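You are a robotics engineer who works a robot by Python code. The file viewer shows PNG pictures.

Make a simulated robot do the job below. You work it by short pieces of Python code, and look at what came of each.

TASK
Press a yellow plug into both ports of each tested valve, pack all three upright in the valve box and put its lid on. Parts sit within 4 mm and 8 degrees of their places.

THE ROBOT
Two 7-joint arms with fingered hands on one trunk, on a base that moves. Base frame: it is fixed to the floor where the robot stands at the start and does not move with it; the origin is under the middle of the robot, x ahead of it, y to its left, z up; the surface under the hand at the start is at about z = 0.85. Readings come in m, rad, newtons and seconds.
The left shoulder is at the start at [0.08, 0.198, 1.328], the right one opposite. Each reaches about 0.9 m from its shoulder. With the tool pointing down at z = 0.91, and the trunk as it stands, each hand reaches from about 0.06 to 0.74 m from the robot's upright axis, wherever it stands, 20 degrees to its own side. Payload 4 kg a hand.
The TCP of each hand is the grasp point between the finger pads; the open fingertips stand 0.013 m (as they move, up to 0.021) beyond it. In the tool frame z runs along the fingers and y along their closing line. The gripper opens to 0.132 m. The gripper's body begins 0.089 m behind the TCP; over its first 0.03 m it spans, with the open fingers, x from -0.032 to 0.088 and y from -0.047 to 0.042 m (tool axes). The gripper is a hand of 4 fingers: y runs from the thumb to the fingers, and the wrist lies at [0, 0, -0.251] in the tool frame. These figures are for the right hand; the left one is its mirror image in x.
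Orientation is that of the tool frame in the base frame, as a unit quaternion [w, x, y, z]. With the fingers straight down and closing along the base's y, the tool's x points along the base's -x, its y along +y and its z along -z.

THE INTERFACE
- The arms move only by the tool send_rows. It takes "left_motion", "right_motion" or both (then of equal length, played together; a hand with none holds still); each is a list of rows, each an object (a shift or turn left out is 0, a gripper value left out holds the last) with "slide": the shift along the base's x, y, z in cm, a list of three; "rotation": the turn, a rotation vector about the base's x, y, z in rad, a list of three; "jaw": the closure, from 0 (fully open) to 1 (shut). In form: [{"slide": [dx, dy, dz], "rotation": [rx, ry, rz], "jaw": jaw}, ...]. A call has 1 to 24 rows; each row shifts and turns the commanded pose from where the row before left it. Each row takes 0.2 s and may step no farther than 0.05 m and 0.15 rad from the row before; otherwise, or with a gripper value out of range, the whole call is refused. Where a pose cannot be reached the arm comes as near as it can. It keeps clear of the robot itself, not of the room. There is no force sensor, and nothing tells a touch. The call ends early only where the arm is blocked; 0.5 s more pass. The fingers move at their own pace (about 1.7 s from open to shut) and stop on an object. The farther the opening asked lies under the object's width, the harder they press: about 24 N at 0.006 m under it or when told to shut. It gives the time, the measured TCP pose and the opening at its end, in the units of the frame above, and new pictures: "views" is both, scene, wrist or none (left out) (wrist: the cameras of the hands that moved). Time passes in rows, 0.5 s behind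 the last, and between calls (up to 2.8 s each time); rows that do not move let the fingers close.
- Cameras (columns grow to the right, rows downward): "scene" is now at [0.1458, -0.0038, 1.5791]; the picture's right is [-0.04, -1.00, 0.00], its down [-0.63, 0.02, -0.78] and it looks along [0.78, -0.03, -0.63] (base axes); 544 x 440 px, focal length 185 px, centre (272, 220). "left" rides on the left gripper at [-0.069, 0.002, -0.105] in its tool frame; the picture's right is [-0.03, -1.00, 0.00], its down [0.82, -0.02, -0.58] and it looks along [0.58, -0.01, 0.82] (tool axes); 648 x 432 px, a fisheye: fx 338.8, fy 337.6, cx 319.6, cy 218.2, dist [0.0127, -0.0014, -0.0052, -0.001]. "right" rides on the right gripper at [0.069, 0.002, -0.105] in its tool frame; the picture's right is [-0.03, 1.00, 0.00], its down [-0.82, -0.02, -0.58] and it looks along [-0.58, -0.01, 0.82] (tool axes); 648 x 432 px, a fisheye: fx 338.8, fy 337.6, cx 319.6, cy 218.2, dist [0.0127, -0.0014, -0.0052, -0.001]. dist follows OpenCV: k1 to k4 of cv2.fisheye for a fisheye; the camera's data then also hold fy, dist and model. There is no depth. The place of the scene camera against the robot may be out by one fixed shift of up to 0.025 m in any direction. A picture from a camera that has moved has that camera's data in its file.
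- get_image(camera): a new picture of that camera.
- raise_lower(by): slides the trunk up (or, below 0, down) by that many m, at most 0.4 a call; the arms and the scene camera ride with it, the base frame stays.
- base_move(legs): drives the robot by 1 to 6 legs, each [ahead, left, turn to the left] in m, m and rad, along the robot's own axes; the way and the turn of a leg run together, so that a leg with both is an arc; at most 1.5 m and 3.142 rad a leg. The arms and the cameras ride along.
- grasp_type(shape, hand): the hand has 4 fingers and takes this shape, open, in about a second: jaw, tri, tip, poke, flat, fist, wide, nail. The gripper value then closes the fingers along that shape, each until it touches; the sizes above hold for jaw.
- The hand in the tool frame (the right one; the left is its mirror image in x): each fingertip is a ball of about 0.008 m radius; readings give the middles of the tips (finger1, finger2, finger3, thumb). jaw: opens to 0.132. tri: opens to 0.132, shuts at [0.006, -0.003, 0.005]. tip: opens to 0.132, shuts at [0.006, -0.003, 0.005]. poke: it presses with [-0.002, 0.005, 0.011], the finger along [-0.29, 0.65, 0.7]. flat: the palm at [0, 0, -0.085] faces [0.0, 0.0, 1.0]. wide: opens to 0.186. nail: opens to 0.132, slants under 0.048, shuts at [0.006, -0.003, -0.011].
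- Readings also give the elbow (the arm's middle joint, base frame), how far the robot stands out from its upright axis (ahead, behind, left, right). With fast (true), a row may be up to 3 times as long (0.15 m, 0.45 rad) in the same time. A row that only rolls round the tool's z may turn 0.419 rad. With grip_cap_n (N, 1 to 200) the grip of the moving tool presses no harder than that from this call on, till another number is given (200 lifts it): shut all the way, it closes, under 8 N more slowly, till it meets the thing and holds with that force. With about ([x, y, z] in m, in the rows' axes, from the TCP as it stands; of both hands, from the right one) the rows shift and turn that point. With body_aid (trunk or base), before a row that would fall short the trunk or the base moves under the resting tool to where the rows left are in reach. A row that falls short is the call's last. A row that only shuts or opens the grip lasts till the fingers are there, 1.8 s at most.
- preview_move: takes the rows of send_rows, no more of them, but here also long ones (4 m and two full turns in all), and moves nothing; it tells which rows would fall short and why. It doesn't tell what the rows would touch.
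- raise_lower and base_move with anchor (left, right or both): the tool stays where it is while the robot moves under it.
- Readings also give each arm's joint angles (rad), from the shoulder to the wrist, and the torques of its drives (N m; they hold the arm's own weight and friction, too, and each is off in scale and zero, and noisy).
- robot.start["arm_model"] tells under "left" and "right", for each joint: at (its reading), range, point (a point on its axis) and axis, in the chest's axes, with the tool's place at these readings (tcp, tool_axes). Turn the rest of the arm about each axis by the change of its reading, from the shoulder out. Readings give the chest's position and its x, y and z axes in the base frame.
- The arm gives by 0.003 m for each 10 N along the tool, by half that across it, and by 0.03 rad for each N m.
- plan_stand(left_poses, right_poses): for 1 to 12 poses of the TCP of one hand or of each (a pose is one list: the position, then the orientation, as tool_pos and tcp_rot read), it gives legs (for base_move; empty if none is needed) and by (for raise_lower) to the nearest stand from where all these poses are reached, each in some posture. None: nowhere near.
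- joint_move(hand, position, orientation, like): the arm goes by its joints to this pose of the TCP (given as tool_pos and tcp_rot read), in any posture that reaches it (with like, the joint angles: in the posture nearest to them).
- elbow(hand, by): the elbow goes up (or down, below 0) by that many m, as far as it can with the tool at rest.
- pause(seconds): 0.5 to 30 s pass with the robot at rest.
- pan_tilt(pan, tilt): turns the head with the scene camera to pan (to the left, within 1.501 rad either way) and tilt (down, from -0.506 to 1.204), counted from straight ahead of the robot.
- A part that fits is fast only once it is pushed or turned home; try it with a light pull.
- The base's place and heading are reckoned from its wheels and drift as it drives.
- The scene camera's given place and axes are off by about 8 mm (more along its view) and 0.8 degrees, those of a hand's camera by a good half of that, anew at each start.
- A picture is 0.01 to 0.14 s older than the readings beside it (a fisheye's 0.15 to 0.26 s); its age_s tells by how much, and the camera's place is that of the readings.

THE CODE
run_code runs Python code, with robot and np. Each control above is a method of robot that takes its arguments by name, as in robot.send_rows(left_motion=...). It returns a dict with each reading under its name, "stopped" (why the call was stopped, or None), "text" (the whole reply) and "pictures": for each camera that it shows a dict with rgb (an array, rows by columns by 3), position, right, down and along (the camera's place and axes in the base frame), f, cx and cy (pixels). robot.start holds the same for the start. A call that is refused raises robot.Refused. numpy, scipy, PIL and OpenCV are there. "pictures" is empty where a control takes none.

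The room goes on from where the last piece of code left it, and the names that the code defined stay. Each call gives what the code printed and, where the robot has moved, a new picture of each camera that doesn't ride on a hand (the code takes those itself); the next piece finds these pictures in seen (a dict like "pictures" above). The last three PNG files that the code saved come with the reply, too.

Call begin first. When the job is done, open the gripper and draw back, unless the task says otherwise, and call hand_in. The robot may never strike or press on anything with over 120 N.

Request:
begin()

```text
The code runs in /workdir/runs/start0.
t: 0.0
left_tool_pos: [0.417, 0.1937, 0.9865]
left_tcp_rot: [-0.001, -0.001, 1.0, 0.0]
left_opening: 0.1318
left_shape: jaw
left_fingertips: [[-0.0182, 0.0744, 0.0041], [0.0174, 0.0743, 0.0051], [0.0186, -0.0739, 0.0058], [-0.0175, -0.0738, 0.0049]]
left_joint angles: [-0.012, -0.717, 1.662, 1.1, 1.913, 2.789, -2.787]
left_joint torques: [-0.43, 6.73, 12.74, 5.7, -0.04, 0.02, 0.02]
left_elbow: [0.1244, 0.1974, 1.1286]
right_tool_pos: [0.4378, -0.1391, 0.9862]
right_tcp_rot: [0.0, -0.001, 1.0, 0.0]
right_opening: 0.132
right_shape: jaw
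right_fingertips: [[0.0184, 0.0745, 0.0044], [-0.0176, 0.0742, 0.0047], [-0.0187, -0.0745, 0.0055], [0.0182, -0.0745, 0.0048]]
right_joint angles: [-0.162, -0.546, 1.562, 1.044, 1.847, 2.861, 0.438]
right_joint torques: [-0.3, 6.99, 13.88, 5.9, -0.03, -0.05, 0.0]
right_elbow: [0.1532, -0.1865, 1.1274]
trunk travel left (down, up): [-0.738, 0.102]
robot x, y, heading: [-0.0018, 0.0009, -0.001]
stands out: [0.511, 0.275, 0.277, 0.276]
chest position: [0.0003, 0.0011, 1.3286]
chest axes: [[1.0, 0.0, -0.0014], [0.0, 1.0, -0.0001], [0.0014, 0.0001, 1.0]]
head pan, tilt: [-0.035, 0.675]
at 0 s; pictures: scene
```

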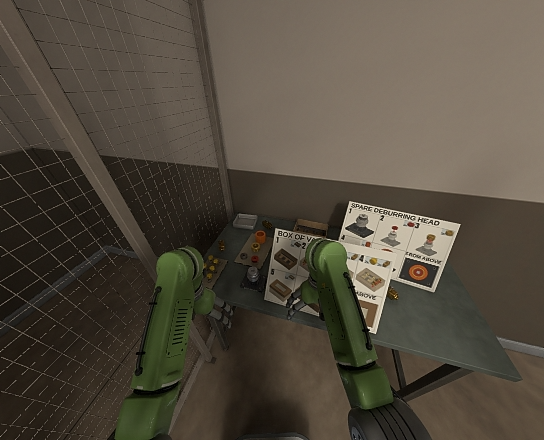

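```python
from PIL import Image
import cv2, json
print(robot.start.keys())
def save(p,name,scale=1,crop=None):
    a=p['rgb'] if isinstance(p,dict) else p
    im=Image.fromarray(np.asarray(a).astype(np.uint8))
    if crop: im=im.crop(crop)
    if scale!=1: im=im.resize((int(im.width*scale),int(im.height*scale)),Image.LANCZOS)
    im.save(name)
r=robot.get_image(camera='scene'); print(r.keys()); print(r['text'])
s=r['pictures']['scene']; print({k:v for k,v in s.items() if k!='rgb'})
save(s,'s.png',4,(180,180,480,380))
for c in ['left','right']:
    r=robot.get_image(camera=c); p=r['pictures'][c]; print({k:v for k,v in p.items() if k!='rgb'}); save(p,c+'.png',2)
print(robot.start['arm_model'])
```

```text
dict_keys(['stopped', 'text', 't', 'left_tool_pos', 'left_tcp_rot', 'left_opening', 'left_shape', 'left_fingertips', 'left_joint angles', 'left_joint torques', 'left_elbow', 'right_tool_pos', 'right_tcp_rot', 'right_opening', 'right_shape', 'right_fingertips', 'right_joint angles', 'right_joint torques', 'right_elbow', 'trunk travel left (down, up)', 'robot x, y, heading', 'stands out', 'chest position', 'chest axes', 'head pan, tilt', 'pictures', 'arm_model'])
dict_keys(['stopped', 'text', 'taken', 'pictures'])
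taken
{'position': array([ 0.1458, -0.0038,  1.5791]), 'right': array([-3.510e-02, -9.994e-01,  2.000e-04]), 'down': array([-0.6254,  0.0219, -0.78  ]), 'along': array([ 0.7795, -0.0275, -0.6258]), 'f': 184.9, 'cx': 272.0, 'cy': 220.0, 'age_s': 0.089}
{'position': array([0.486 , 0.1949, 1.0914]), 'right': array([ 0.0246, -0.9997, -0.0012]), 'down': array([-0.8161, -0.0207,  0.5775]), 'along': array([-0.5773, -0.0132, -0.8164]), 'f': 338.8, 'cx': 319.6, 'cy': 218.2, 'fy': 337.6, 'dist': array([ 0.0127, -0.0014, -0.0052, -0.001 ]), 'model': 'fisheye', 'age_s': 0.23}
{'position': array([ 0.367 , -0.1374,  1.0923]), 'right': array([ 2.540e-02,  9.997e-01, -6.000e-04]), 'down': array([ 0.8161, -0.0204,  0.5776]), 'along': array([ 0.5774, -0.0151, -0.8163]), 'f': 338.8, 'cx': 319.6, 'cy': 218.2, 'fy': 337.6, 'dist': array([ 0.0127, -0.0014, -0.0052, -0.001 ]), 'model': 'fisheye', 'age_s': 0.214}
{'left': {'at': [-0.01257, -0.71768, 1.66103, 1.09886, 1.91253, 2.78939, -2.78712], 'range': [[-1.8675, 1.8675], [-1.15192, 2.16421], [-0.45379, 1.65806], [0.03491, 2.56563], [-2.86234, 2.86234], [-2.86234, 2.86234], [-3.00197, 3.00197]], 'point': [[0.0779, 0.1974, 0.1003], [0.0781, 0.1974, 0.0003], [-0.0322, 0.1988, -0.1264], [0.125, 0.1968, -0.1956], [0.2283, 0.1955, -0.1832], [0.413, 0.1932, -0.0887], [0.4132, 0.1932, -0.1587]], 'axis': [[-0.0014, -0.0001, 1.0], [-0.0126, -0.9999, -0.0001], [-0.0126, -0.9999, -0.0001], [-0.0126, -0.9999, -0.0001], [-0.8902, 0.0113, -0.4554], [-0.8131, 0.3004, 0.4986], [-0.002, -0.0001, 1.0]], 'slides': [False, False, False, False, False, False, False], 'tcp': [0.4135, 0.1932, -0.3401], 'tool_axes': [[-1.0, 0.0, -0.002], [0.0, 1.0, 0.0001], [0.002, 0.0001, -1.0]]}, 'right': {'at': [-0.16249, -0.54594, 1.56224, 1.04458, 1.84673, 2.86025, 0.43843], 'range':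 [[-1.8675, 1.8675], [-1.15192, 2.16421], [-0.45379, 1.65806], [0.03491, 2.56563], [-2.86234, 2.86234], [-2.86234, 2.86234], [-3.00197, 3.00197]], 'point': [[0.0779, -0.1977, 0.1003], [0.0781, -0.1977, 0.0002], [-0.0078, -0.2118, -0.1434], [0.1519, -0.1856, -0.201], [0.2537, -0.1689, -0.1867], [0.4342, -0.1393, -0.0887], [0.4343, -0.1393, -0.1587]], 'axis': [[0.0014, 0.0001, -1.0], [0.1618, -0.9868, 0.0001], [0.1618, -0.9868, 0.0001], [0.1618, -0.9868, 0.0001], [0.87, 0.1427, 0.472], [0.785, 0.3677, -0.4985], [0.002, 0.0002, -1.0]], 'slides': [False, False, False, False, False, False, False], 'tcp': [0.4347, -0.1392, -0.3401], 'tool_axes': [[-1.0, 0.0001, -0.002], [0.0001, 1.0, 0.0002], [0.002, 0.0002, -1.0]]}}
at 0 s; pictures: s.png, left.png, right.png
```

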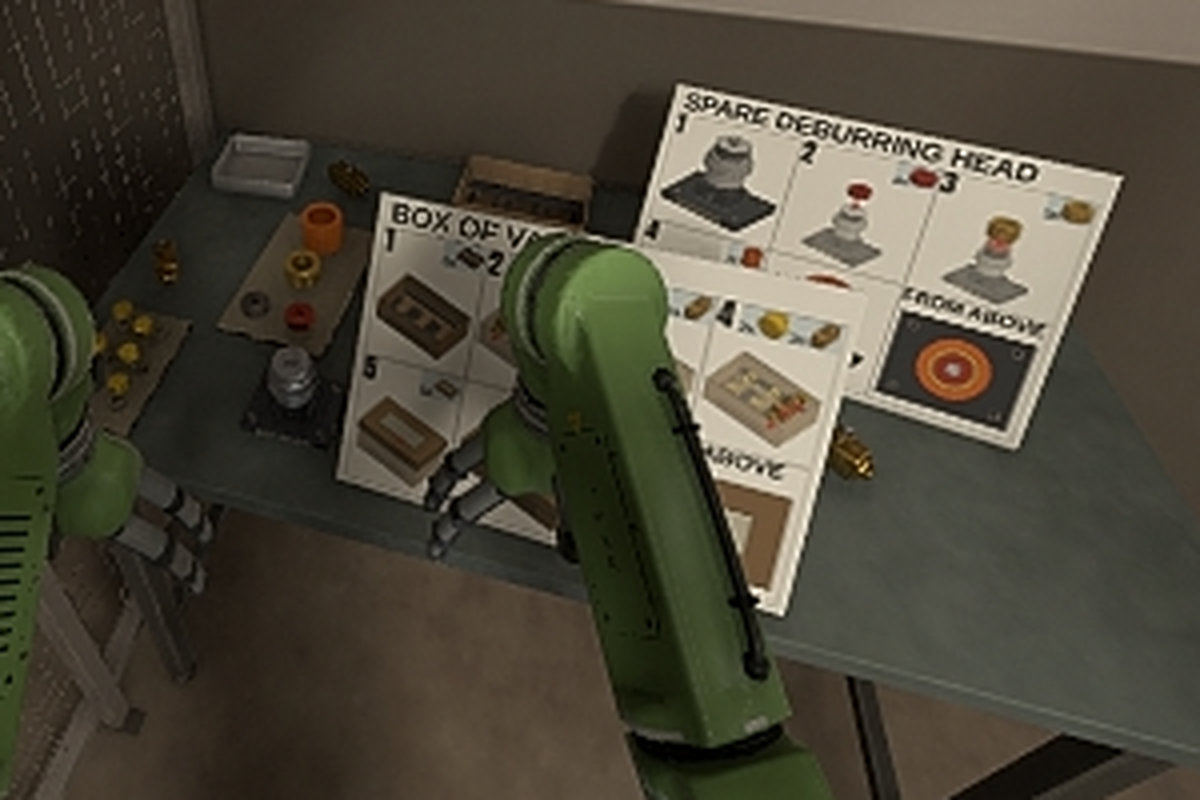

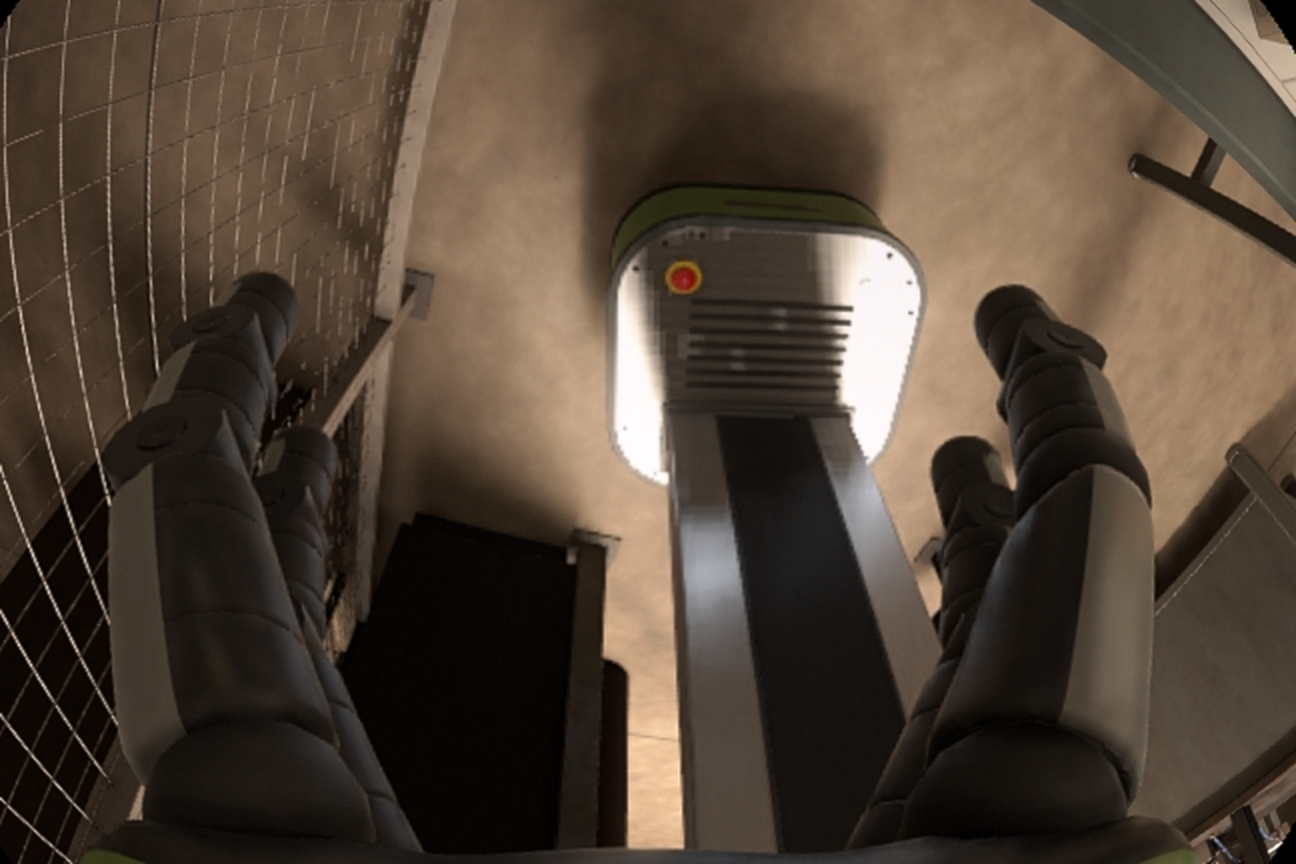

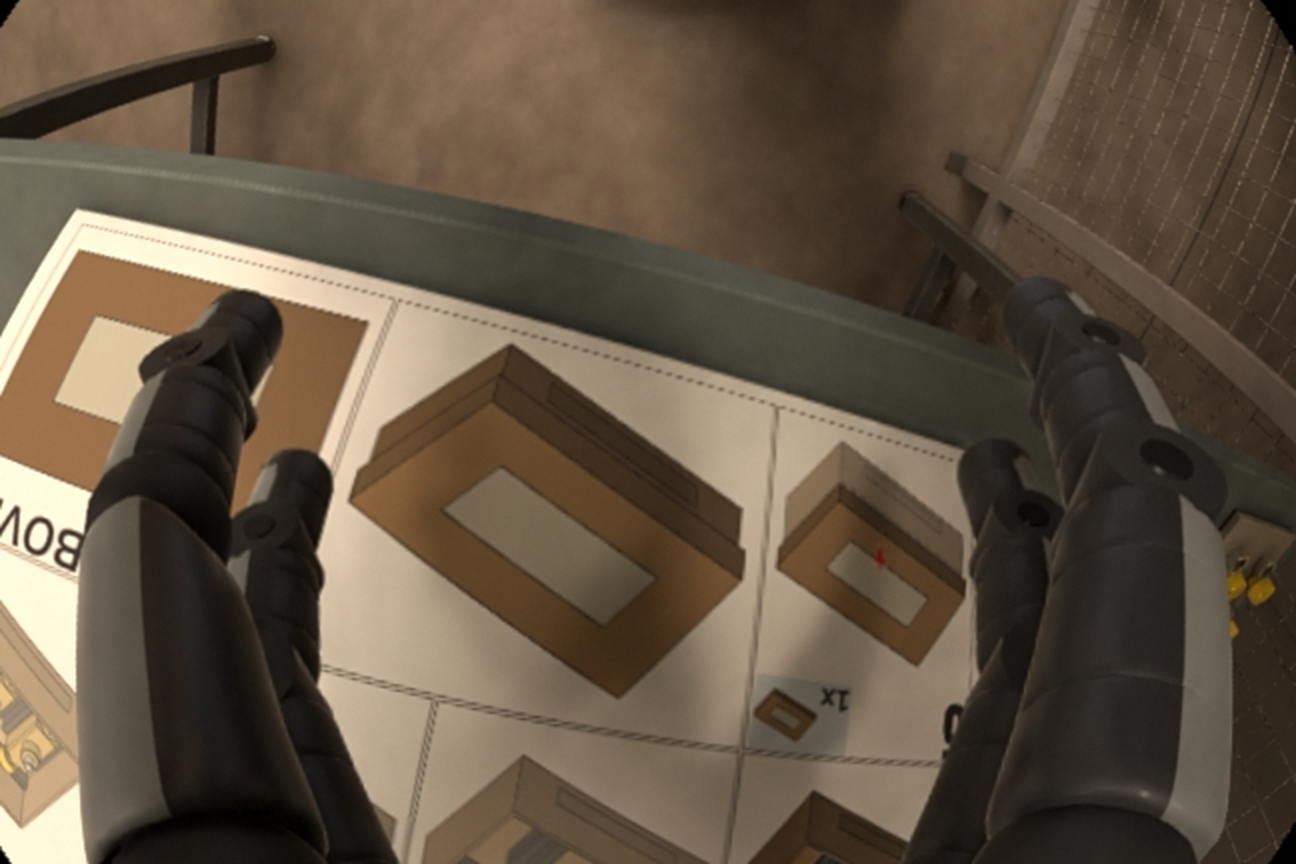

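```python
from scipy.spatial.transform import Rotation as Rot
np.set_printoptions(precision=4,suppress=True,linewidth=160)
ST={'r':robot.start}
def upd(r):
    if 'left_tool_pos' in r: ST['r']=r
    if r.get('stopped'): print('STOPPED:',r['stopped'])
    return r
def q2R(q): return Rot.from_quat([q[1],q[2],q[3],q[0]]).as_matrix()
def R2q(R):
    q=Rot.from_matrix(R).as_quat(); return [float(q[3]),float(q[0]),float(q[1]),float(q[2])]
def pose(h):
    r=ST['r']; return np.array(r[h+'_tool_pos']),q2R(r[h+'_tcp_rot'])
def rows_to(p0,R0,p1,R1,step=0.04,astep=0.13,jaw=None,n=None):
    d=np.array(p1)-p0; rv=Rot.from_matrix(R1@R0.T).as_rotvec()
    if n is None: n=max(1,int(np.ceil(max(np.linalg.norm(d)/step,np.linalg.norm(rv)/astep))))
    rows=[]
    for i in range(n):
        row={'slide':[float(x) for x in d/n*100],'rotation':[float(x) for x in rv/n]}
        if jaw is not None: row['jaw']=float(jaw)
        rows.append(row)
    return rows
def send(h,rows,**kw):
    r=None
    for i in range(0,len(rows),24):
        r=upd(robot.send_rows(**{h+'_motion':rows[i:i+24]},**kw))
        if r.get('stopped'): break
    return r
def goto(h,p=None,R=None,step=0.04,astep=0.13,jaw=None,verbose=True,**kw):
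    p0,R0=pose(h)
    if p is None: p=p0
    if R is None: R=R0
    r=send(h,rows_to(p0,R0,p,R,step,astep,jaw),**kw)
    p2,R2=pose(h)
    if verbose: print(h,'at',p2,'err mm',(p2-np.array(p))*1000,'ang',np.degrees(Rot.from_matrix(R2@R.T).magnitude()).round(2),'open',r[h+'_opening'],'t',r['t'])
    return r
def prev(h,p,R):
    p0,R0=pose(h)
    r=robot.preview_move(**{h+'_motion':rows_to(p0,R0,p,R,n=8)}); print(r['text']); return r
RD=np.array([[-1,0,0],[0,1,0],[0,0,-1.]])
def Rz(a): return Rot.from_rotvec([0,0,np.radians(a)]).as_matrix()
def Ry(a): return Rot.from_rotvec([0,np.radians(a),0]).as_matrix()
def Rx(a): return Rot.from_rotvec([np.radians(a),0,0]).as_matrix()
def pic(c):
    return robot.get_image(camera=c)['pictures'][c]
def ray(p,u,v):
    if p.get('model')=='fisheye':
        x=(u-p['cx'])/p['f']; y=(v-p['cy'])/p['fy']; td=np.hypot(x,y); th=td; k=p['dist']
        for _ in range(10):
            f=th*(1+k[0]*th**2+k[1]*th**4+k[2]*th**6+k[3]*th**8)-td
            df=1+3*k[0]*th**2+5*k[1]*th**4+7*k[2]*th**6+9*k[3]*th**8
            th-=f/df
        s=np.sin(th)/td if td>1e-9 else 1
        d=np.array([x*s,y*s,np.cos(th)])
    else:
        d=np.array([(u-p['cx'])/p['f'],(v-p['cy'])/p['f'],1.])
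    w=d[0]*p['right']+d[1]*p['down']+d[2]*p['along']
    return w/np.linalg.norm(w)
def onz(p,u,v,z):
    w=ray(p,u,v); return p['position']+w*(z-p['position'][2])/w[2]
def proj(p,X):
    X=np.atleast_2d(X)-p['position']
    x=X@p['right'];y=X@p['down'];z=X@p['along']
    if p.get('model')=='fisheye':
        r=np.hypot(x,y); th=np.arctan2(r,z); k=p['dist']
        td=th*(1+k[0]*th**2+k[1]*th**4+k[2]*th**6+k[3]*th**8); s=td/np.maximum(r,1e-12)
        return np.stack([p['cx']+p['f']*x*s,p['cy']+p['fy']*y*s],-1)
    return np.stack([p['cx']+p['f']*x/z,p['cy']+p['f']*y/z],-1)
def tri(obs):
    A=np.zeros((3,3));b=np.zeros(3)
    for p,u,v in obs:
        w=ray(p,u,v);M=np.eye(3)-np.outer(w,w);A+=M;b+=M@p['position']
    X=np.linalg.solve(A,b)
    return X,[np.round(proj(p,X)[0]-[u,v],1) for p,u,v in obs]
s=pic('scene')
for n,(u,v) in dict(tblFL=(230,305),tblFR=(520,378),sheetL=(264,300),sheetR=(376,333),box=(310,235),tray=(245,222),v1=(267,224),v2=(222,246),v3=(394,294),plug=(210,270),tblBL=(232,212),base=(253,280)).items():
    print(n,onz(s,u,v,0.85))
goto('right',pose('right')[0]+[-0.05,0,0.2])
p=pic('right'); save(np.rot90(p['rgb'],2),'right.png',2)
```

```text
tblFL [0.5161 0.1514 0.85  ]
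tblFR [ 0.2575 -0.7652  0.85  ]
sheetL [0.5321 0.0153 0.85  ]
sheetR [ 0.3955 -0.3849  0.85  ]
box [ 0.9093 -0.2484  0.85  ]
tray [1.04   0.1326 0.85  ]
v1 [ 1.0158 -0.0038  0.85  ]
v2 [0.8407 0.2399 0.85  ]
v3 [ 0.5392 -0.531   0.85  ]
plug [0.6879 0.2694 0.85  ]
tblBL [1.1483 0.2274 0.85  ]
base [0.6271 0.0645 0.85  ]
right at [ 0.4336 -0.1373  1.0004] err mm [  45.8    1.8 -185.8] ang 0.0 open 0.132 t 0.6
at 1 s; pictures: scene, right.png
```

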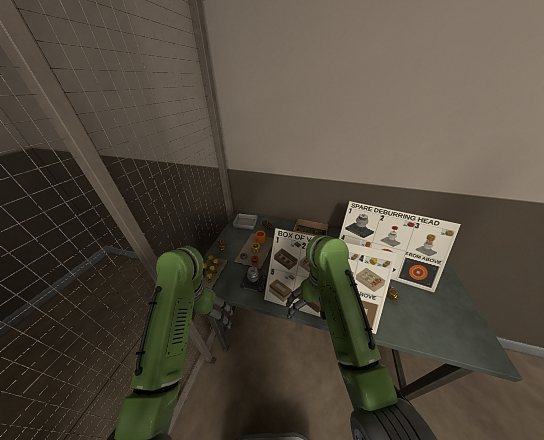

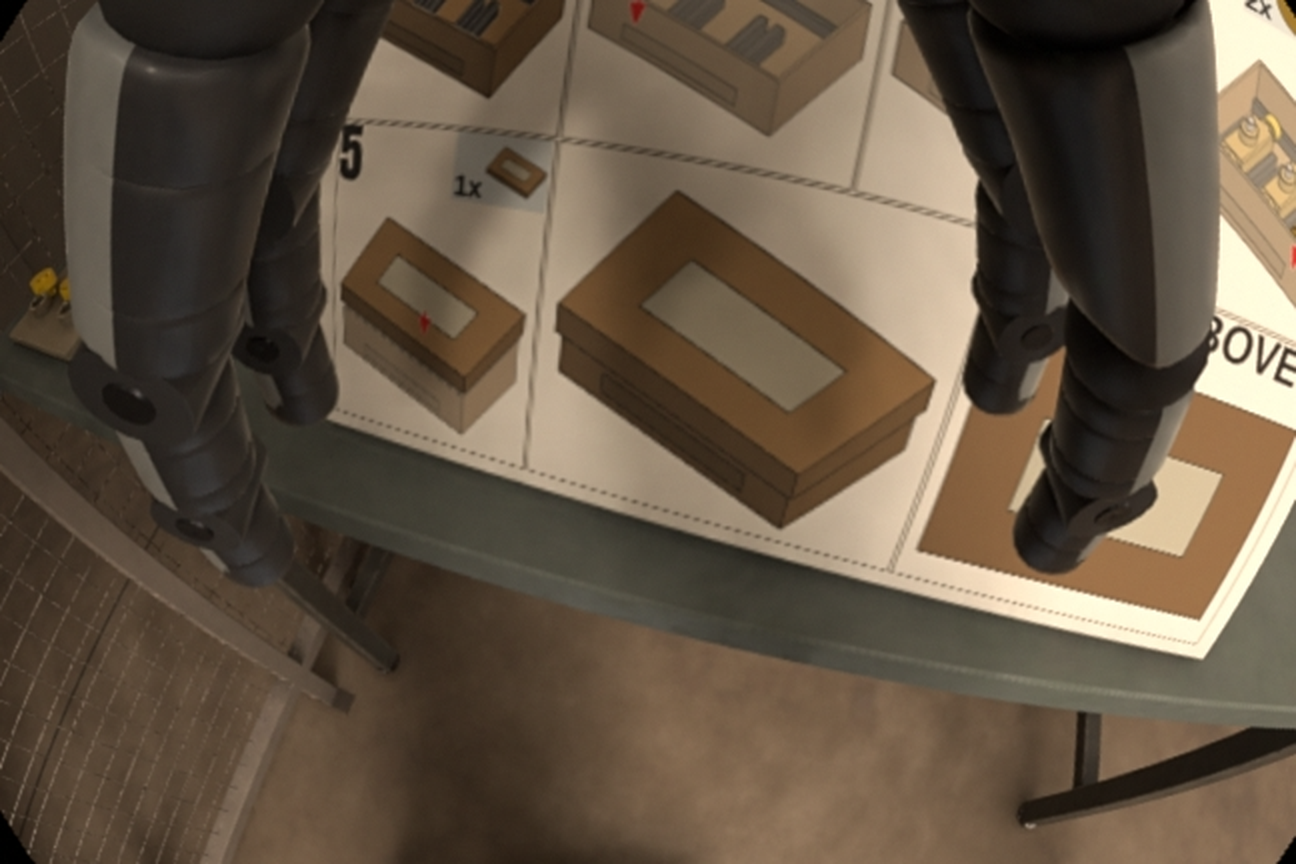

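```python
print(ST['r']['text'])
p,R=pose('right')
prev('right',p+[0,0,0.1],R)
prev('right',p+[0.1,0,0.1],R)
prev('right',p+[0,0,0.15],Ry(-30)@R)
```

```text
t: 0.6
left_tool_pos: [0.4161, 0.1942, 0.9871]
left_tcp_rot: [-0.001, -0.001, 1.0, 0.0]
left_opening: 0.1318
left_shape: jaw
left_fingertips: [[-0.0182, 0.0744, 0.0041], [0.0174, 0.0743, 0.0051], [0.0186, -0.0739, 0.0058], [-0.0175, -0.0738, 0.0049]]
left_joint angles: [-0.012, -0.717, 1.665, 1.094, 1.911, 2.791, -2.789]
left_joint torques: [-0.35, 7.15, 12.51, 5.54, -0.02, 0.02, 0.02]
left_elbow: [0.1274, 0.1981, 1.1316]
right_tool_pos: [0.4336, -0.1373, 1.0004]
right_tcp_rot: [0.0, -0.001, 1.0, 0.0]
right_opening: 0.132
right_shape: jaw
right_fingertips: [[0.0184, 0.0745, 0.0044], [-0.0176, 0.0742, 0.0047], [-0.0187, -0.0745, 0.0055], [0.0182, -0.0745, 0.0048]]
right_joint angles: [-0.166, -0.585, 1.655, 0.995, 1.827, 2.88, 0.422]
right_joint torques: [-0.29, 7.36, 13.93, 6.07, 0.01, 0.02, 0.02]
right_elbow: [0.1505, -0.1861, 1.1399]
right hand out of reach, approached as far as the arm can: row 1 (row 1: joint 3, 6 at its end (1 is at the shoulder); short by 0.021 m and 0.0 rad)
right joints allow a turn about the tool's z of: [2.443, -3.316]
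trunk travel left (down, up): [-0.738, 0.102]
robot x, y, heading: [-0.0018, 0.0009, -0.001]
stands out: [0.511, 0.275, 0.277, 0.276]
chest position: [-0.0002, 0.0012, 1.3286]
chest axes: [[1.0, 0.0, -0.0011], [0.0, 1.0, -0.0002], [0.0011, 0.0002, 1.0]]
head pan, tilt: [-0.035, 0.675]
right hand would fall short: row 1, 2, 3, 4, 5, 6, 7, 8 (row 1: joint 3, 6 at its end (1 is at the shoulder); short by 0.012 m and 0.0 rad; the last pose is in reach with the trunk moved by 0.1 m; with body_aid the robot looks for a place from which the rows are in reach)
right fingertips at the last pose, as now bent (base frame): [[0.415, -0.066, 1.095], [0.451, -0.066, 1.095], [0.451, -0.214, 1.095], [0.415, -0.214, 1.095]]
right hand would fall short: row 1, 2, 3, 4, 5, 6, 8 (row 1: joint 3, 6 at its end (1 is at the shoulder); short by 0.01 m and 0.0 rad; the last pose is in reach with the trunk moved by 0.05 m; with body_aid the robot looks for a place from which the rows are in reach)
right fingertips at the last pose, as now bent (base frame): [[0.515, -0.066, 1.095], [0.551, -0.066, 1.095], [0.551, -0.214, 1.095], [0.515, -0.214, 1.095]]
right hand would fall short: row 2 (row 2: joint 3, 6 at its end (1 is at the shoulder); short by 0.012 m and 0.035 rad; another posture of the arm reaches the last pose; with body_aid the robot looks for a place from which the rows are in reach)
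right fingertips at the last pose, as now bent (base frame): [[0.42, -0.066, 1.136], [0.451, -0.066, 1.155], [0.451, -0.214, 1.154], [0.42, -0.214, 1.136]]
at 1 s; pictures: scene
```

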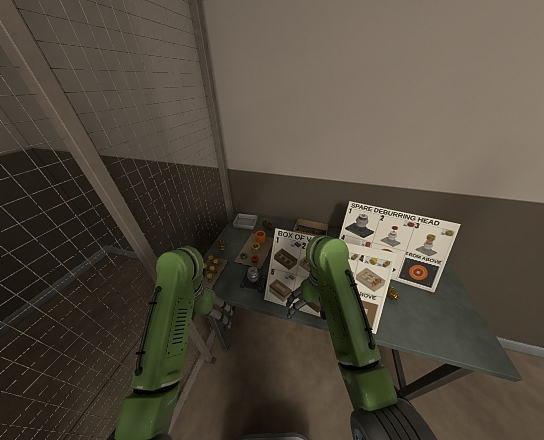

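```python
AM=robot.start['arm_model']
def fk_chest(h,q,full=False):
    m=AM[h]; T=np.eye(4); pts=[]
    for i in range(7):
        a=np.array(m['axis'][i]);a=a/np.linalg.norm(a);pt=np.array(m['point'][i])
        pts.append(T[:3,:3]@pt+T[:3,3])
        Ri=Rot.from_rotvec(a*(q[i]-m['at'][i])).as_matrix()
        Ti=np.eye(4);Ti[:3,:3]=Ri;Ti[:3,3]=pt-Ri@pt
        T=T@Ti
    p=T[:3,:3]@np.array(m['tcp'])+T[:3,3]; R=T[:3,:3]@np.array(m['tool_axes']).T
    return (p,R,np.array(pts)) if full else (p,R)
def chest():
    r=ST['r']; return np.array(r['chest position']),np.array(r['chest axes']).T
def fk(h,q,ch=None):
    c,C=ch or chest(); p,R=fk_chest(h,q); return c+C@p,C@R
from scipy.optimize import least_squares
def ik(h,p,R,q0=None,ch=None,margin=0.03):
    lim=np.array(AM[h]['range']); lo=lim[:,0]+margin; hi=lim[:,1]-margin
    if q0 is None: q0=ST['r'][h+'_joint angles']
    q0=np.clip(q0,lo+1e-4,hi-1e-4)
    def f(q):
        pp,RR=fk(h,q,ch); return np.r_[pp-p,0.2*Rot.from_matrix(RR@R.T).as_rotvec(),0.0005*(q-q0)]
    s=least_squares(f,q0,bounds=(lo,hi),max_nfev=100)
    return s.x,np.linalg.norm(s.fun[:6])
for h in ['left','right']: print(fk(h,ST['r'][h+'_joint angles'])[0],pose(h)[0])
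r=upd(robot.raise_lower(by=0.1)); print(r['text'])
p=pic('right'); save(np.rot90(p['rgb'],2),'right.png',2)
```

```text
[0.4132 0.1945 0.9886] [0.4161 0.1942 0.9871]
[ 0.4308 -0.1376  1.0015] [ 0.4336 -0.1373  1.0004]
t: 2.1
left_tool_pos: [0.416, 0.1926, 1.0877]
left_tcp_rot: [-0.001, -0.001, 1.0, 0.0]
left_opening: 0.1318
left_shape: jaw
left_fingertips: [[-0.0182, 0.0744, 0.0041], [0.0174, 0.0743, 0.0051], [0.0186, -0.0739, 0.0058], [-0.0175, -0.0738, 0.0049]]
left_joint angles: [-0.012, -0.717, 1.669, 1.089, 1.913, 2.787, -2.786]
left_joint torques: [-0.74, 7.13, 12.21, 5.77, 0.03, -0.03, 0.05]
left_elbow: [0.1267, 0.1967, 1.2328]
right_tool_pos: [0.4339, -0.1385, 1.0991]
right_tcp_rot: [-0.001, -0.001, 1.0, 0.0]
right_opening: 0.132
right_shape: jaw
right_fingertips: [[0.0184, 0.0745, 0.0044], [-0.0176, 0.0742, 0.0047], [-0.0187, -0.0745, 0.0055], [0.0182, -0.0745, 0.0048]]
right_joint angles: [-0.166, -0.586, 1.665, 0.981, 1.845, 2.864, 0.438]
right_joint torques: [0.11, 7.42, 13.68, 6.05, 0.0, -0.03, 0.05]
right_elbow: [0.1508, -0.1861, 1.2395]
trunk travel left (down, up): [-0.838, 0.002]
robot x, y, heading: [-0.0018, 0.0009, -0.001]
stands out: [0.511, 0.275, 0.277, 0.276]
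chest position: [0.0016, 0.0002, 1.4275]
chest axes: [[1.0, 0.0, -0.001], [0.0, 1.0, -0.0001], [0.001, 0.0001, 1.0]]
head pan, tilt: [-0.035, 0.674]
at 2 s; pictures: scene, right.png
```

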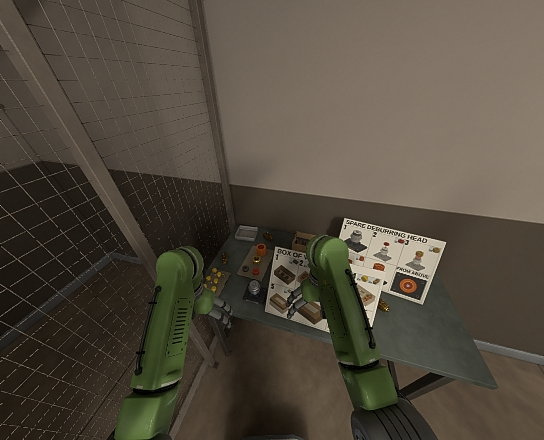

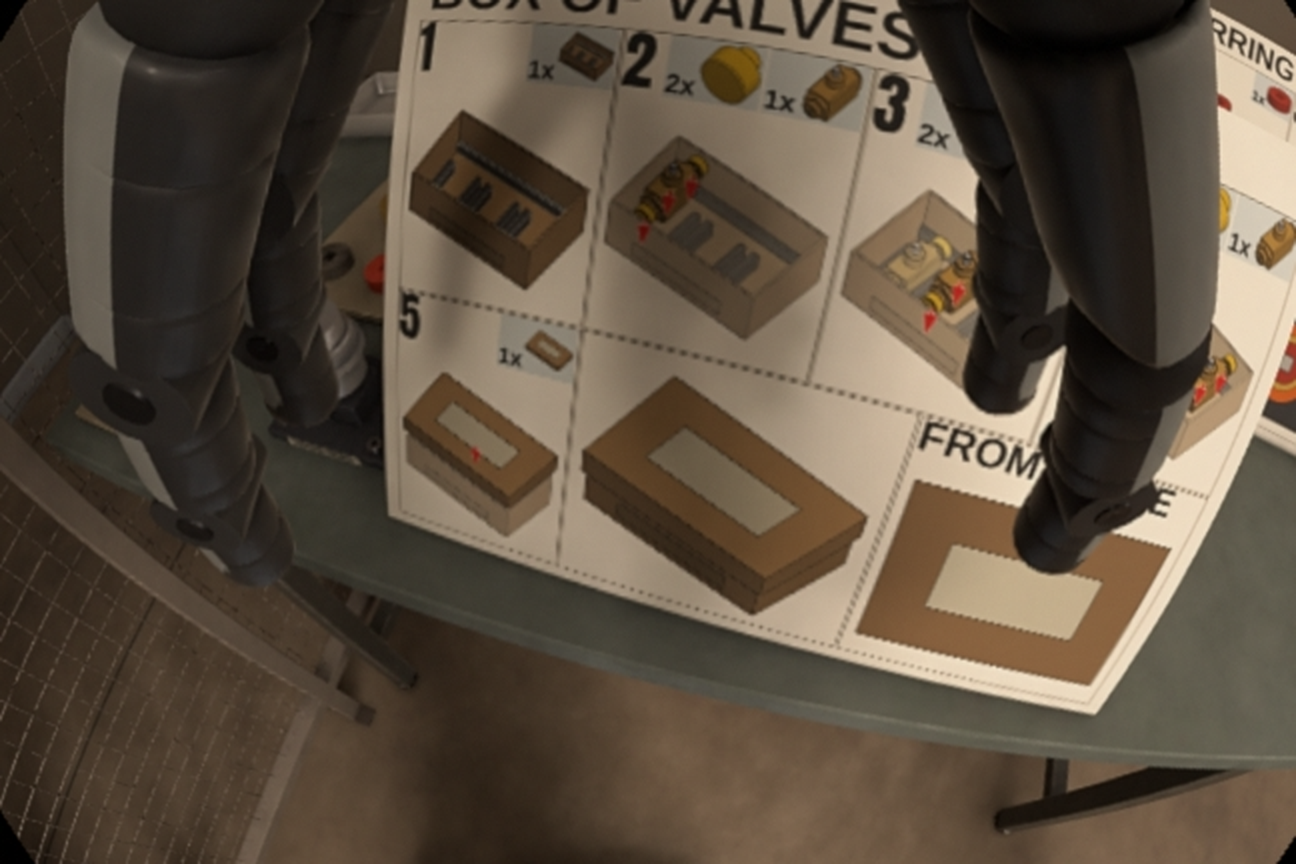

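```python
s2=pic('scene'); save(s2,'s.png',4,(180,200,480,400))
p,R=pose('right')
for a,dp in [(-30,[0,0,0.1]),(-30,[0.03,0,0.12]),(-40,[0.05,0,0.2])]:
    prev('right',p+dp,Ry(a)@R)
```

```text
every row is in reach
right fingertips at the last pose, as now bent (base frame): [[0.42, -0.065, 1.187], [0.452, -0.065, 1.205], [0.452, -0.213, 1.205], [0.42, -0.213, 1.187]]
every row is in reach
right fingertips at the last pose, as now bent (base frame): [[0.45, -0.065, 1.207], [0.481, -0.065, 1.225], [0.481, -0.213, 1.225], [0.45, -0.213, 1.207]]
every row is in reach
right fingertips at the last pose, as now bent (base frame): [[0.472, -0.065, 1.285], [0.5, -0.065, 1.309], [0.5, -0.213, 1.308], [0.473, -0.213, 1.285]]
at 2 s; pictures: scene, s.png
```

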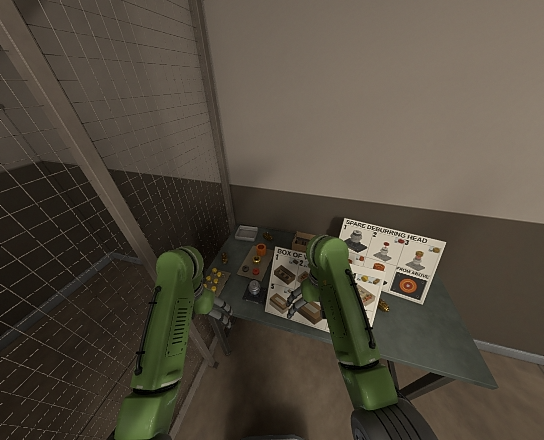

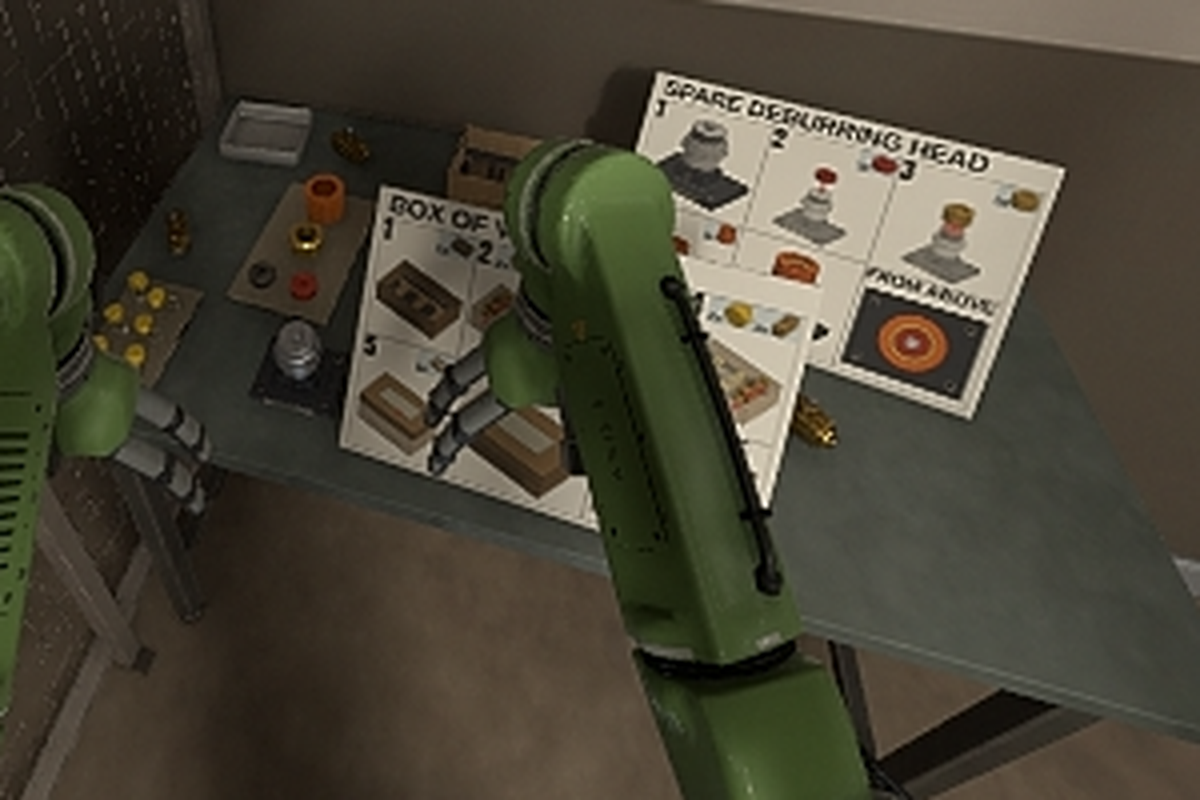

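```python
p,R=pose('right')
PA=pic('right')
goto('right',p+[0.03,0,0.12],Ry(-30)@RD)
PB=pic('right'); save(np.rot90(PB['rgb'],2),'right.png',2)
goto('right',[0.52,-0.14,1.3],Ry(-30)@RD)
PC=pic('right'); save(np.rot90(PC['rgb'],2),'right2.png',2)
```

```text
right at [ 0.4637 -0.1373  1.2204] err mm [-0.2  1.2  1.3] ang 0.31 open 0.132 t 3.4
right at [ 0.5096 -0.1401  1.2841] err mm [-10.4  -0.1 -15.9] ang 0.17 open 0.132 t 4.6
at 5 s; pictures: scene, right.png, right2.png
```

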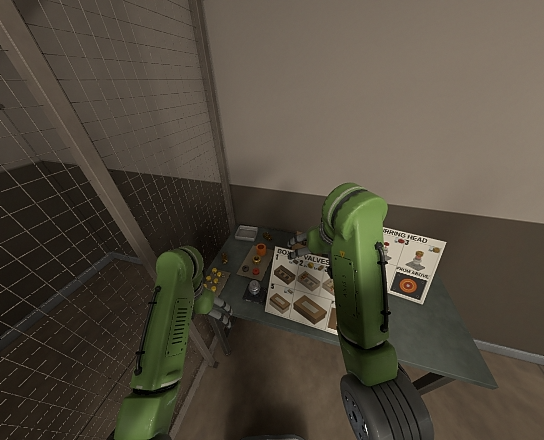

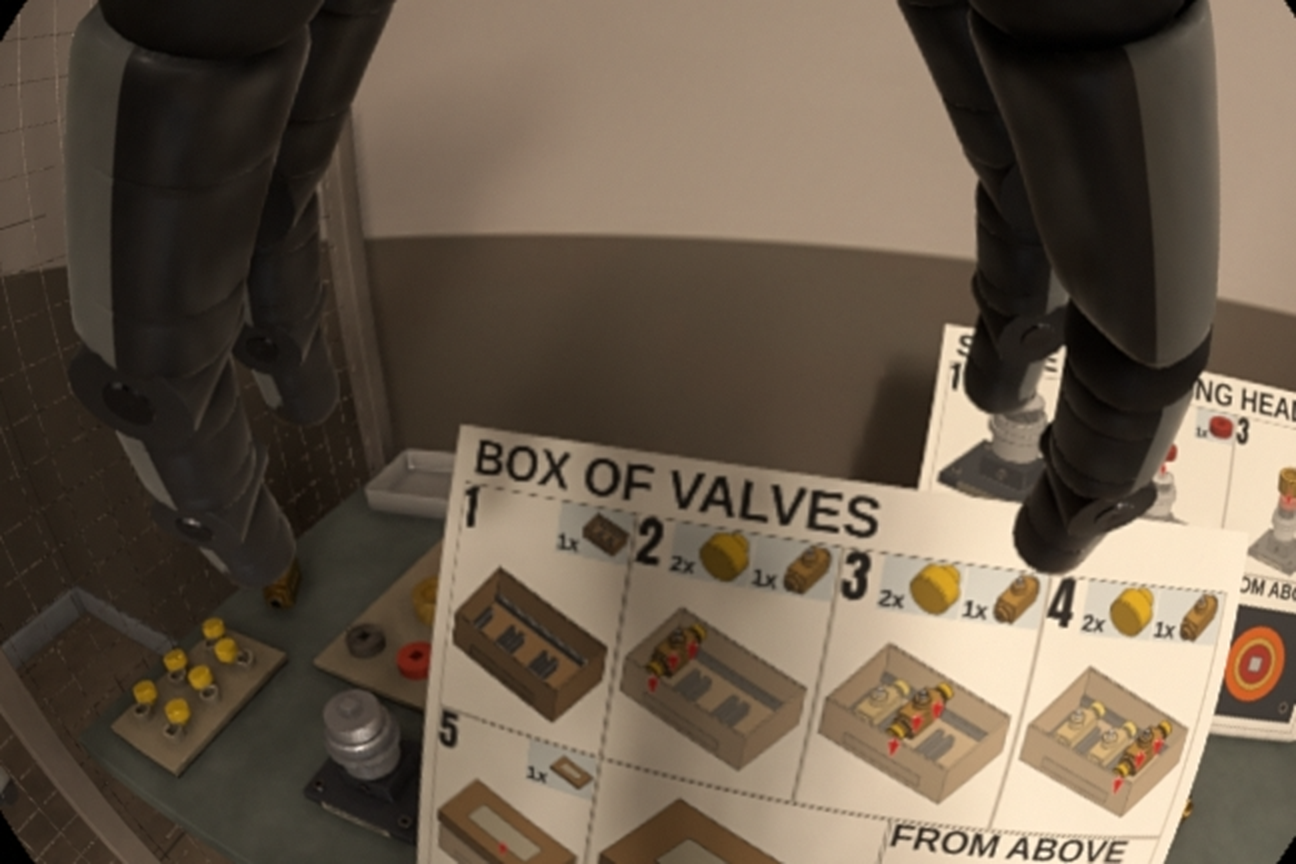

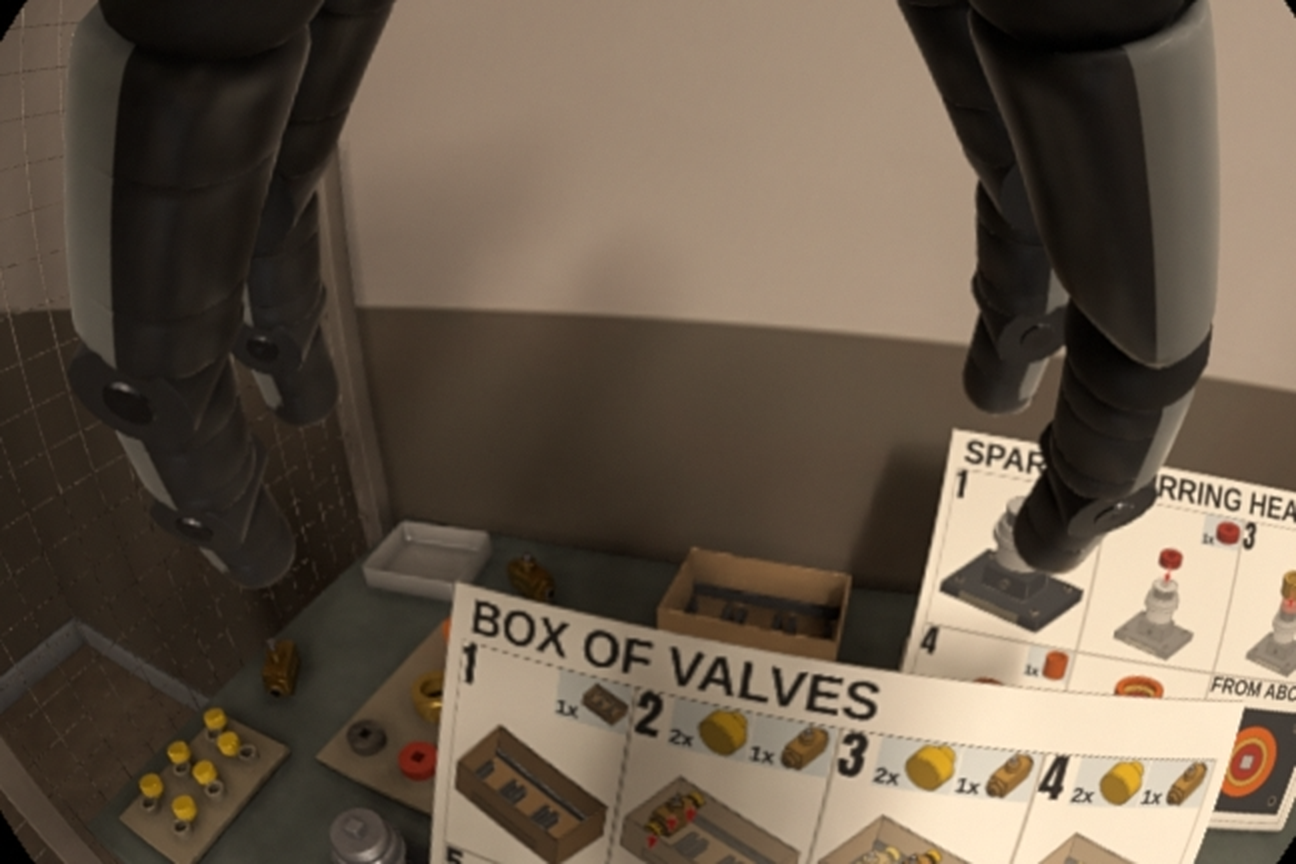

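```python
def r2(U,V): return (647-((U+.5)/2-.5),431-((V+.5)/2-.5))
def T2(*o): 
    return tri([(p,*r2(U,V)) for p,U,V in o])
def S4(U,V,x0=180,y0=200): return (x0+(U+.5)/4-.5,y0+(V+.5)/4-.5)
print('TL',tri([(PB,*r2(461,425)),(PC,*r2(457,583)),(s2,*S4(381,186))]))
print('TR',tri([(PB,*r2(1247,534)),(PC,*r2(1244,702)),(s2,*S4(825,287))]))
print('BL',tri([(PA,*r2(388,515)),(s2,*S4(339,446))]),onz(PA,*r2(388,515),.85))
print('BR',onz(PA,*r2(1094,713),.85))
print('2TL',tri([(PB,*r2(945,325)),(PC,*r2(953,429)),(s2,*S4(657,72))]))
print('2BR',onz(s2,*S4(971,418),.85))
print('boxTLback',tri([(PC,*r2(694,548)),(s2,*S4(467,125))]))
print('plugboard',tri([(PB,*r2(286,659)),(PC,*r2(289,750)),(s2,*S4(202,289))]))
print('board2',tri([(PB,*r2(314,662)),(PC,*r2(316,758)),(s2,*S4(228,295))]))
print('valve L',tri([(PC,*r2(282,670)),(s2,*S4(178,231))]))
print('valve M',tri([(PC,*r2(531,578)),(s2,*S4(350,146))]))
```

```text
TL (array([ 0.6612, -0.0383,  1.1343]), [array([ 2. , -4.1]), array([2.7, 0.9]), array([ 1.2, -0.9])])
TR (array([ 0.5314, -0.417 ,  1.1299]), [array([-1.5, -4.3]), array([-2.5,  1. ]), array([-1.2, -1.3])])
BL (array([0.5312, 0.015 , 0.8716]), [array([ 0.7, -6. ]), array([ 0.2, -1.8])]) [0.5505 0.0252 0.85  ]
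BR [ 0.401  -0.3933  0.85  ]
2TL (array([ 0.8146, -0.3638,  1.145 ]), [array([ 0.5, -1.3]), array([-0.7,  2.3]), array([-0. ,  0.3])])
2BR [ 0.5401 -0.7056  0.85  ]
boxTLback (array([ 0.9586, -0.181 ,  0.9428]), [array([ 1.7, -1.3]), array([ 0.6, -0.5])])
plugboard (array([0.738 , 0.1898, 0.8721]), [array([ 1.1, -4. ]), array([0.8, 0.9]), array([ 0.6, -1.3])])
board2 (array([0.7232, 0.1518, 0.8841]), [array([ 1.9, -5.3]), array([1. , 0.2]), array([ 0.9, -2. ])])
valve L (array([0.8365, 0.2404, 0.8675]), [array([ 0.4, -1.7]), array([ 0.1, -0.7])])
valve M (array([ 0.9829, -0.006 ,  0.8856]), [array([ 1.4, -2.1]), array([ 0.5, -0.8])])
at 5 s; pictures: none, as the robot has not moved
```

```python
def pic(c,wait=True):
    if wait: upd(robot.pause(seconds=0.5))
    return robot.get_image(camera=c)['pictures'][c]
print('tblFL',onz(PB,*r2(80,745),.85),onz(PA,*r2(38,440),.85)); print('tblBL',onz(s2,*S4(232,95),.85), 'FR',onz(s2,496,387,.85))
HP={}
ims=[]
for pan,tilt in [(1.2,0.8),(-1.2,0.8),(0.5,1.1),(-0.6,1.1)]:
    r=upd(robot.pan_tilt(pan=pan,tilt=tilt)); p=pic('scene'); HP[(pan,tilt)]=p; ims.append(p['rgb'])
save(np.vstack([np.hstack(ims[:2]),np.hstack(ims[2:])]),'pan.png',1.5)
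upd(robot.pan_tilt(pan=-0.1,tilt=0.8));
```

```text
tblFL [0.615 0.382 0.85 ] [0.613  0.4021 0.85  ]
tblBL [1.1495 0.2018 0.85  ] FR [ 0.253  -0.7629  0.85  ]
at 16 s; pictures: scene, pan.png
```

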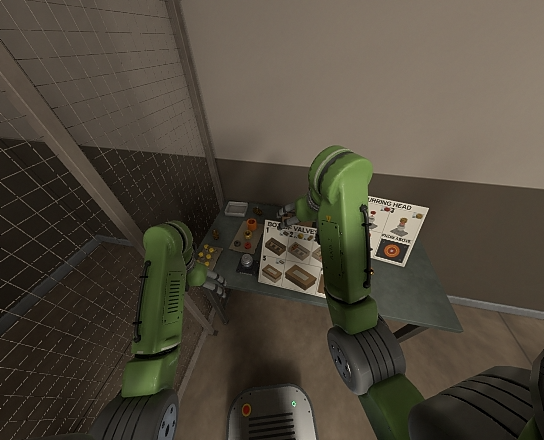

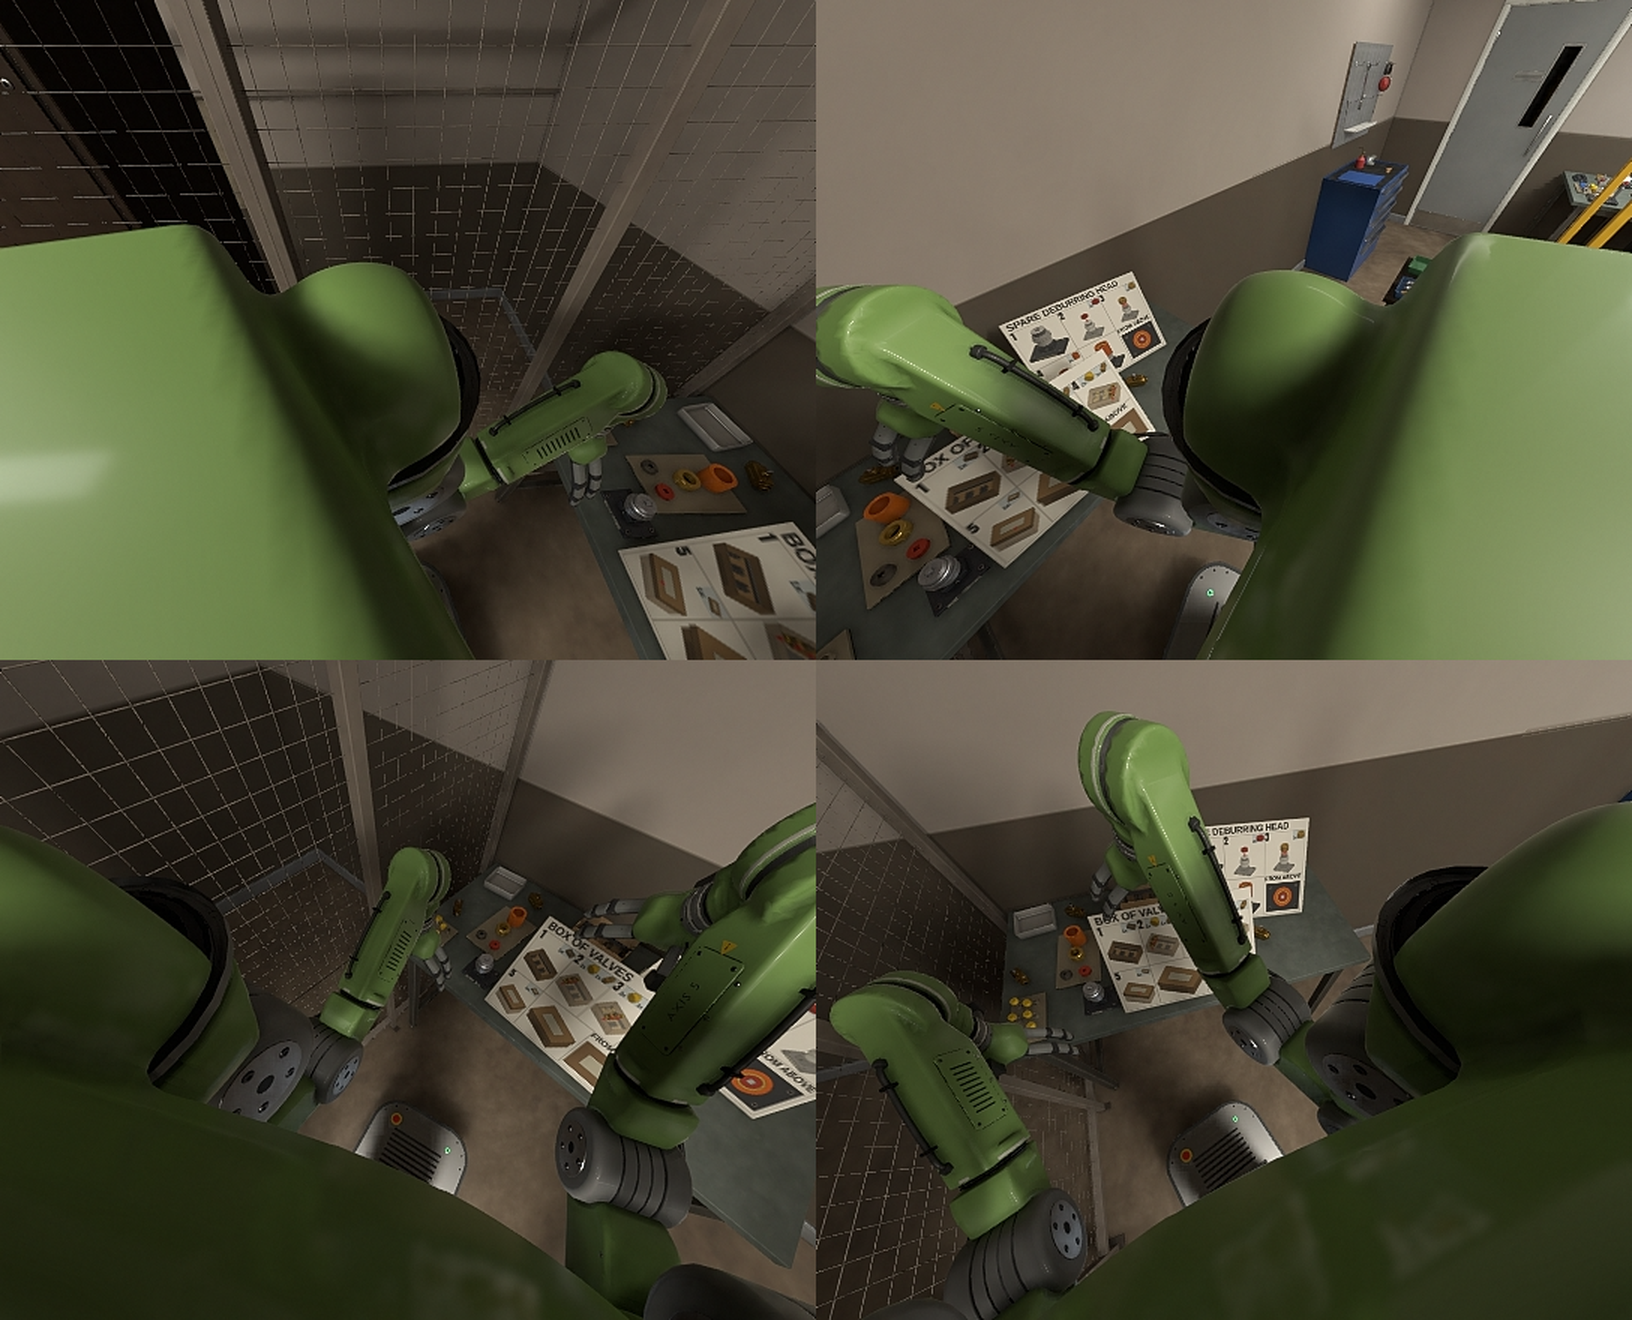

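```python
p,R=pose('right')
goto('right',[0.52,-0.14,1.27],Ry(-35)@RD)
p,R=pose('right')
z=R[:,2]
rows=[{'rotation':[float(x) for x in z*(-np.pi/10)]} for i in range(10)]
print(robot.preview_move(right_motion=rows)['text'])
print(ST['r']['right_joint angles'])
```

```text
right at [ 0.5206 -0.1417  1.2696] err mm [ 0.6 -1.7 -0.4] ang 0.28 open 0.132 t 17.0
every row is in reach
right fingertips at the last pose, as now bent (base frame): [[0.536, -0.216, 1.275], [0.507, -0.216, 1.254], [0.507, -0.068, 1.255], [0.537, -0.068, 1.275]]
[-0.188, -0.298, 1.428, 1.504, 1.845, 2.73, 0.503]
at 17 s; pictures: scene
```

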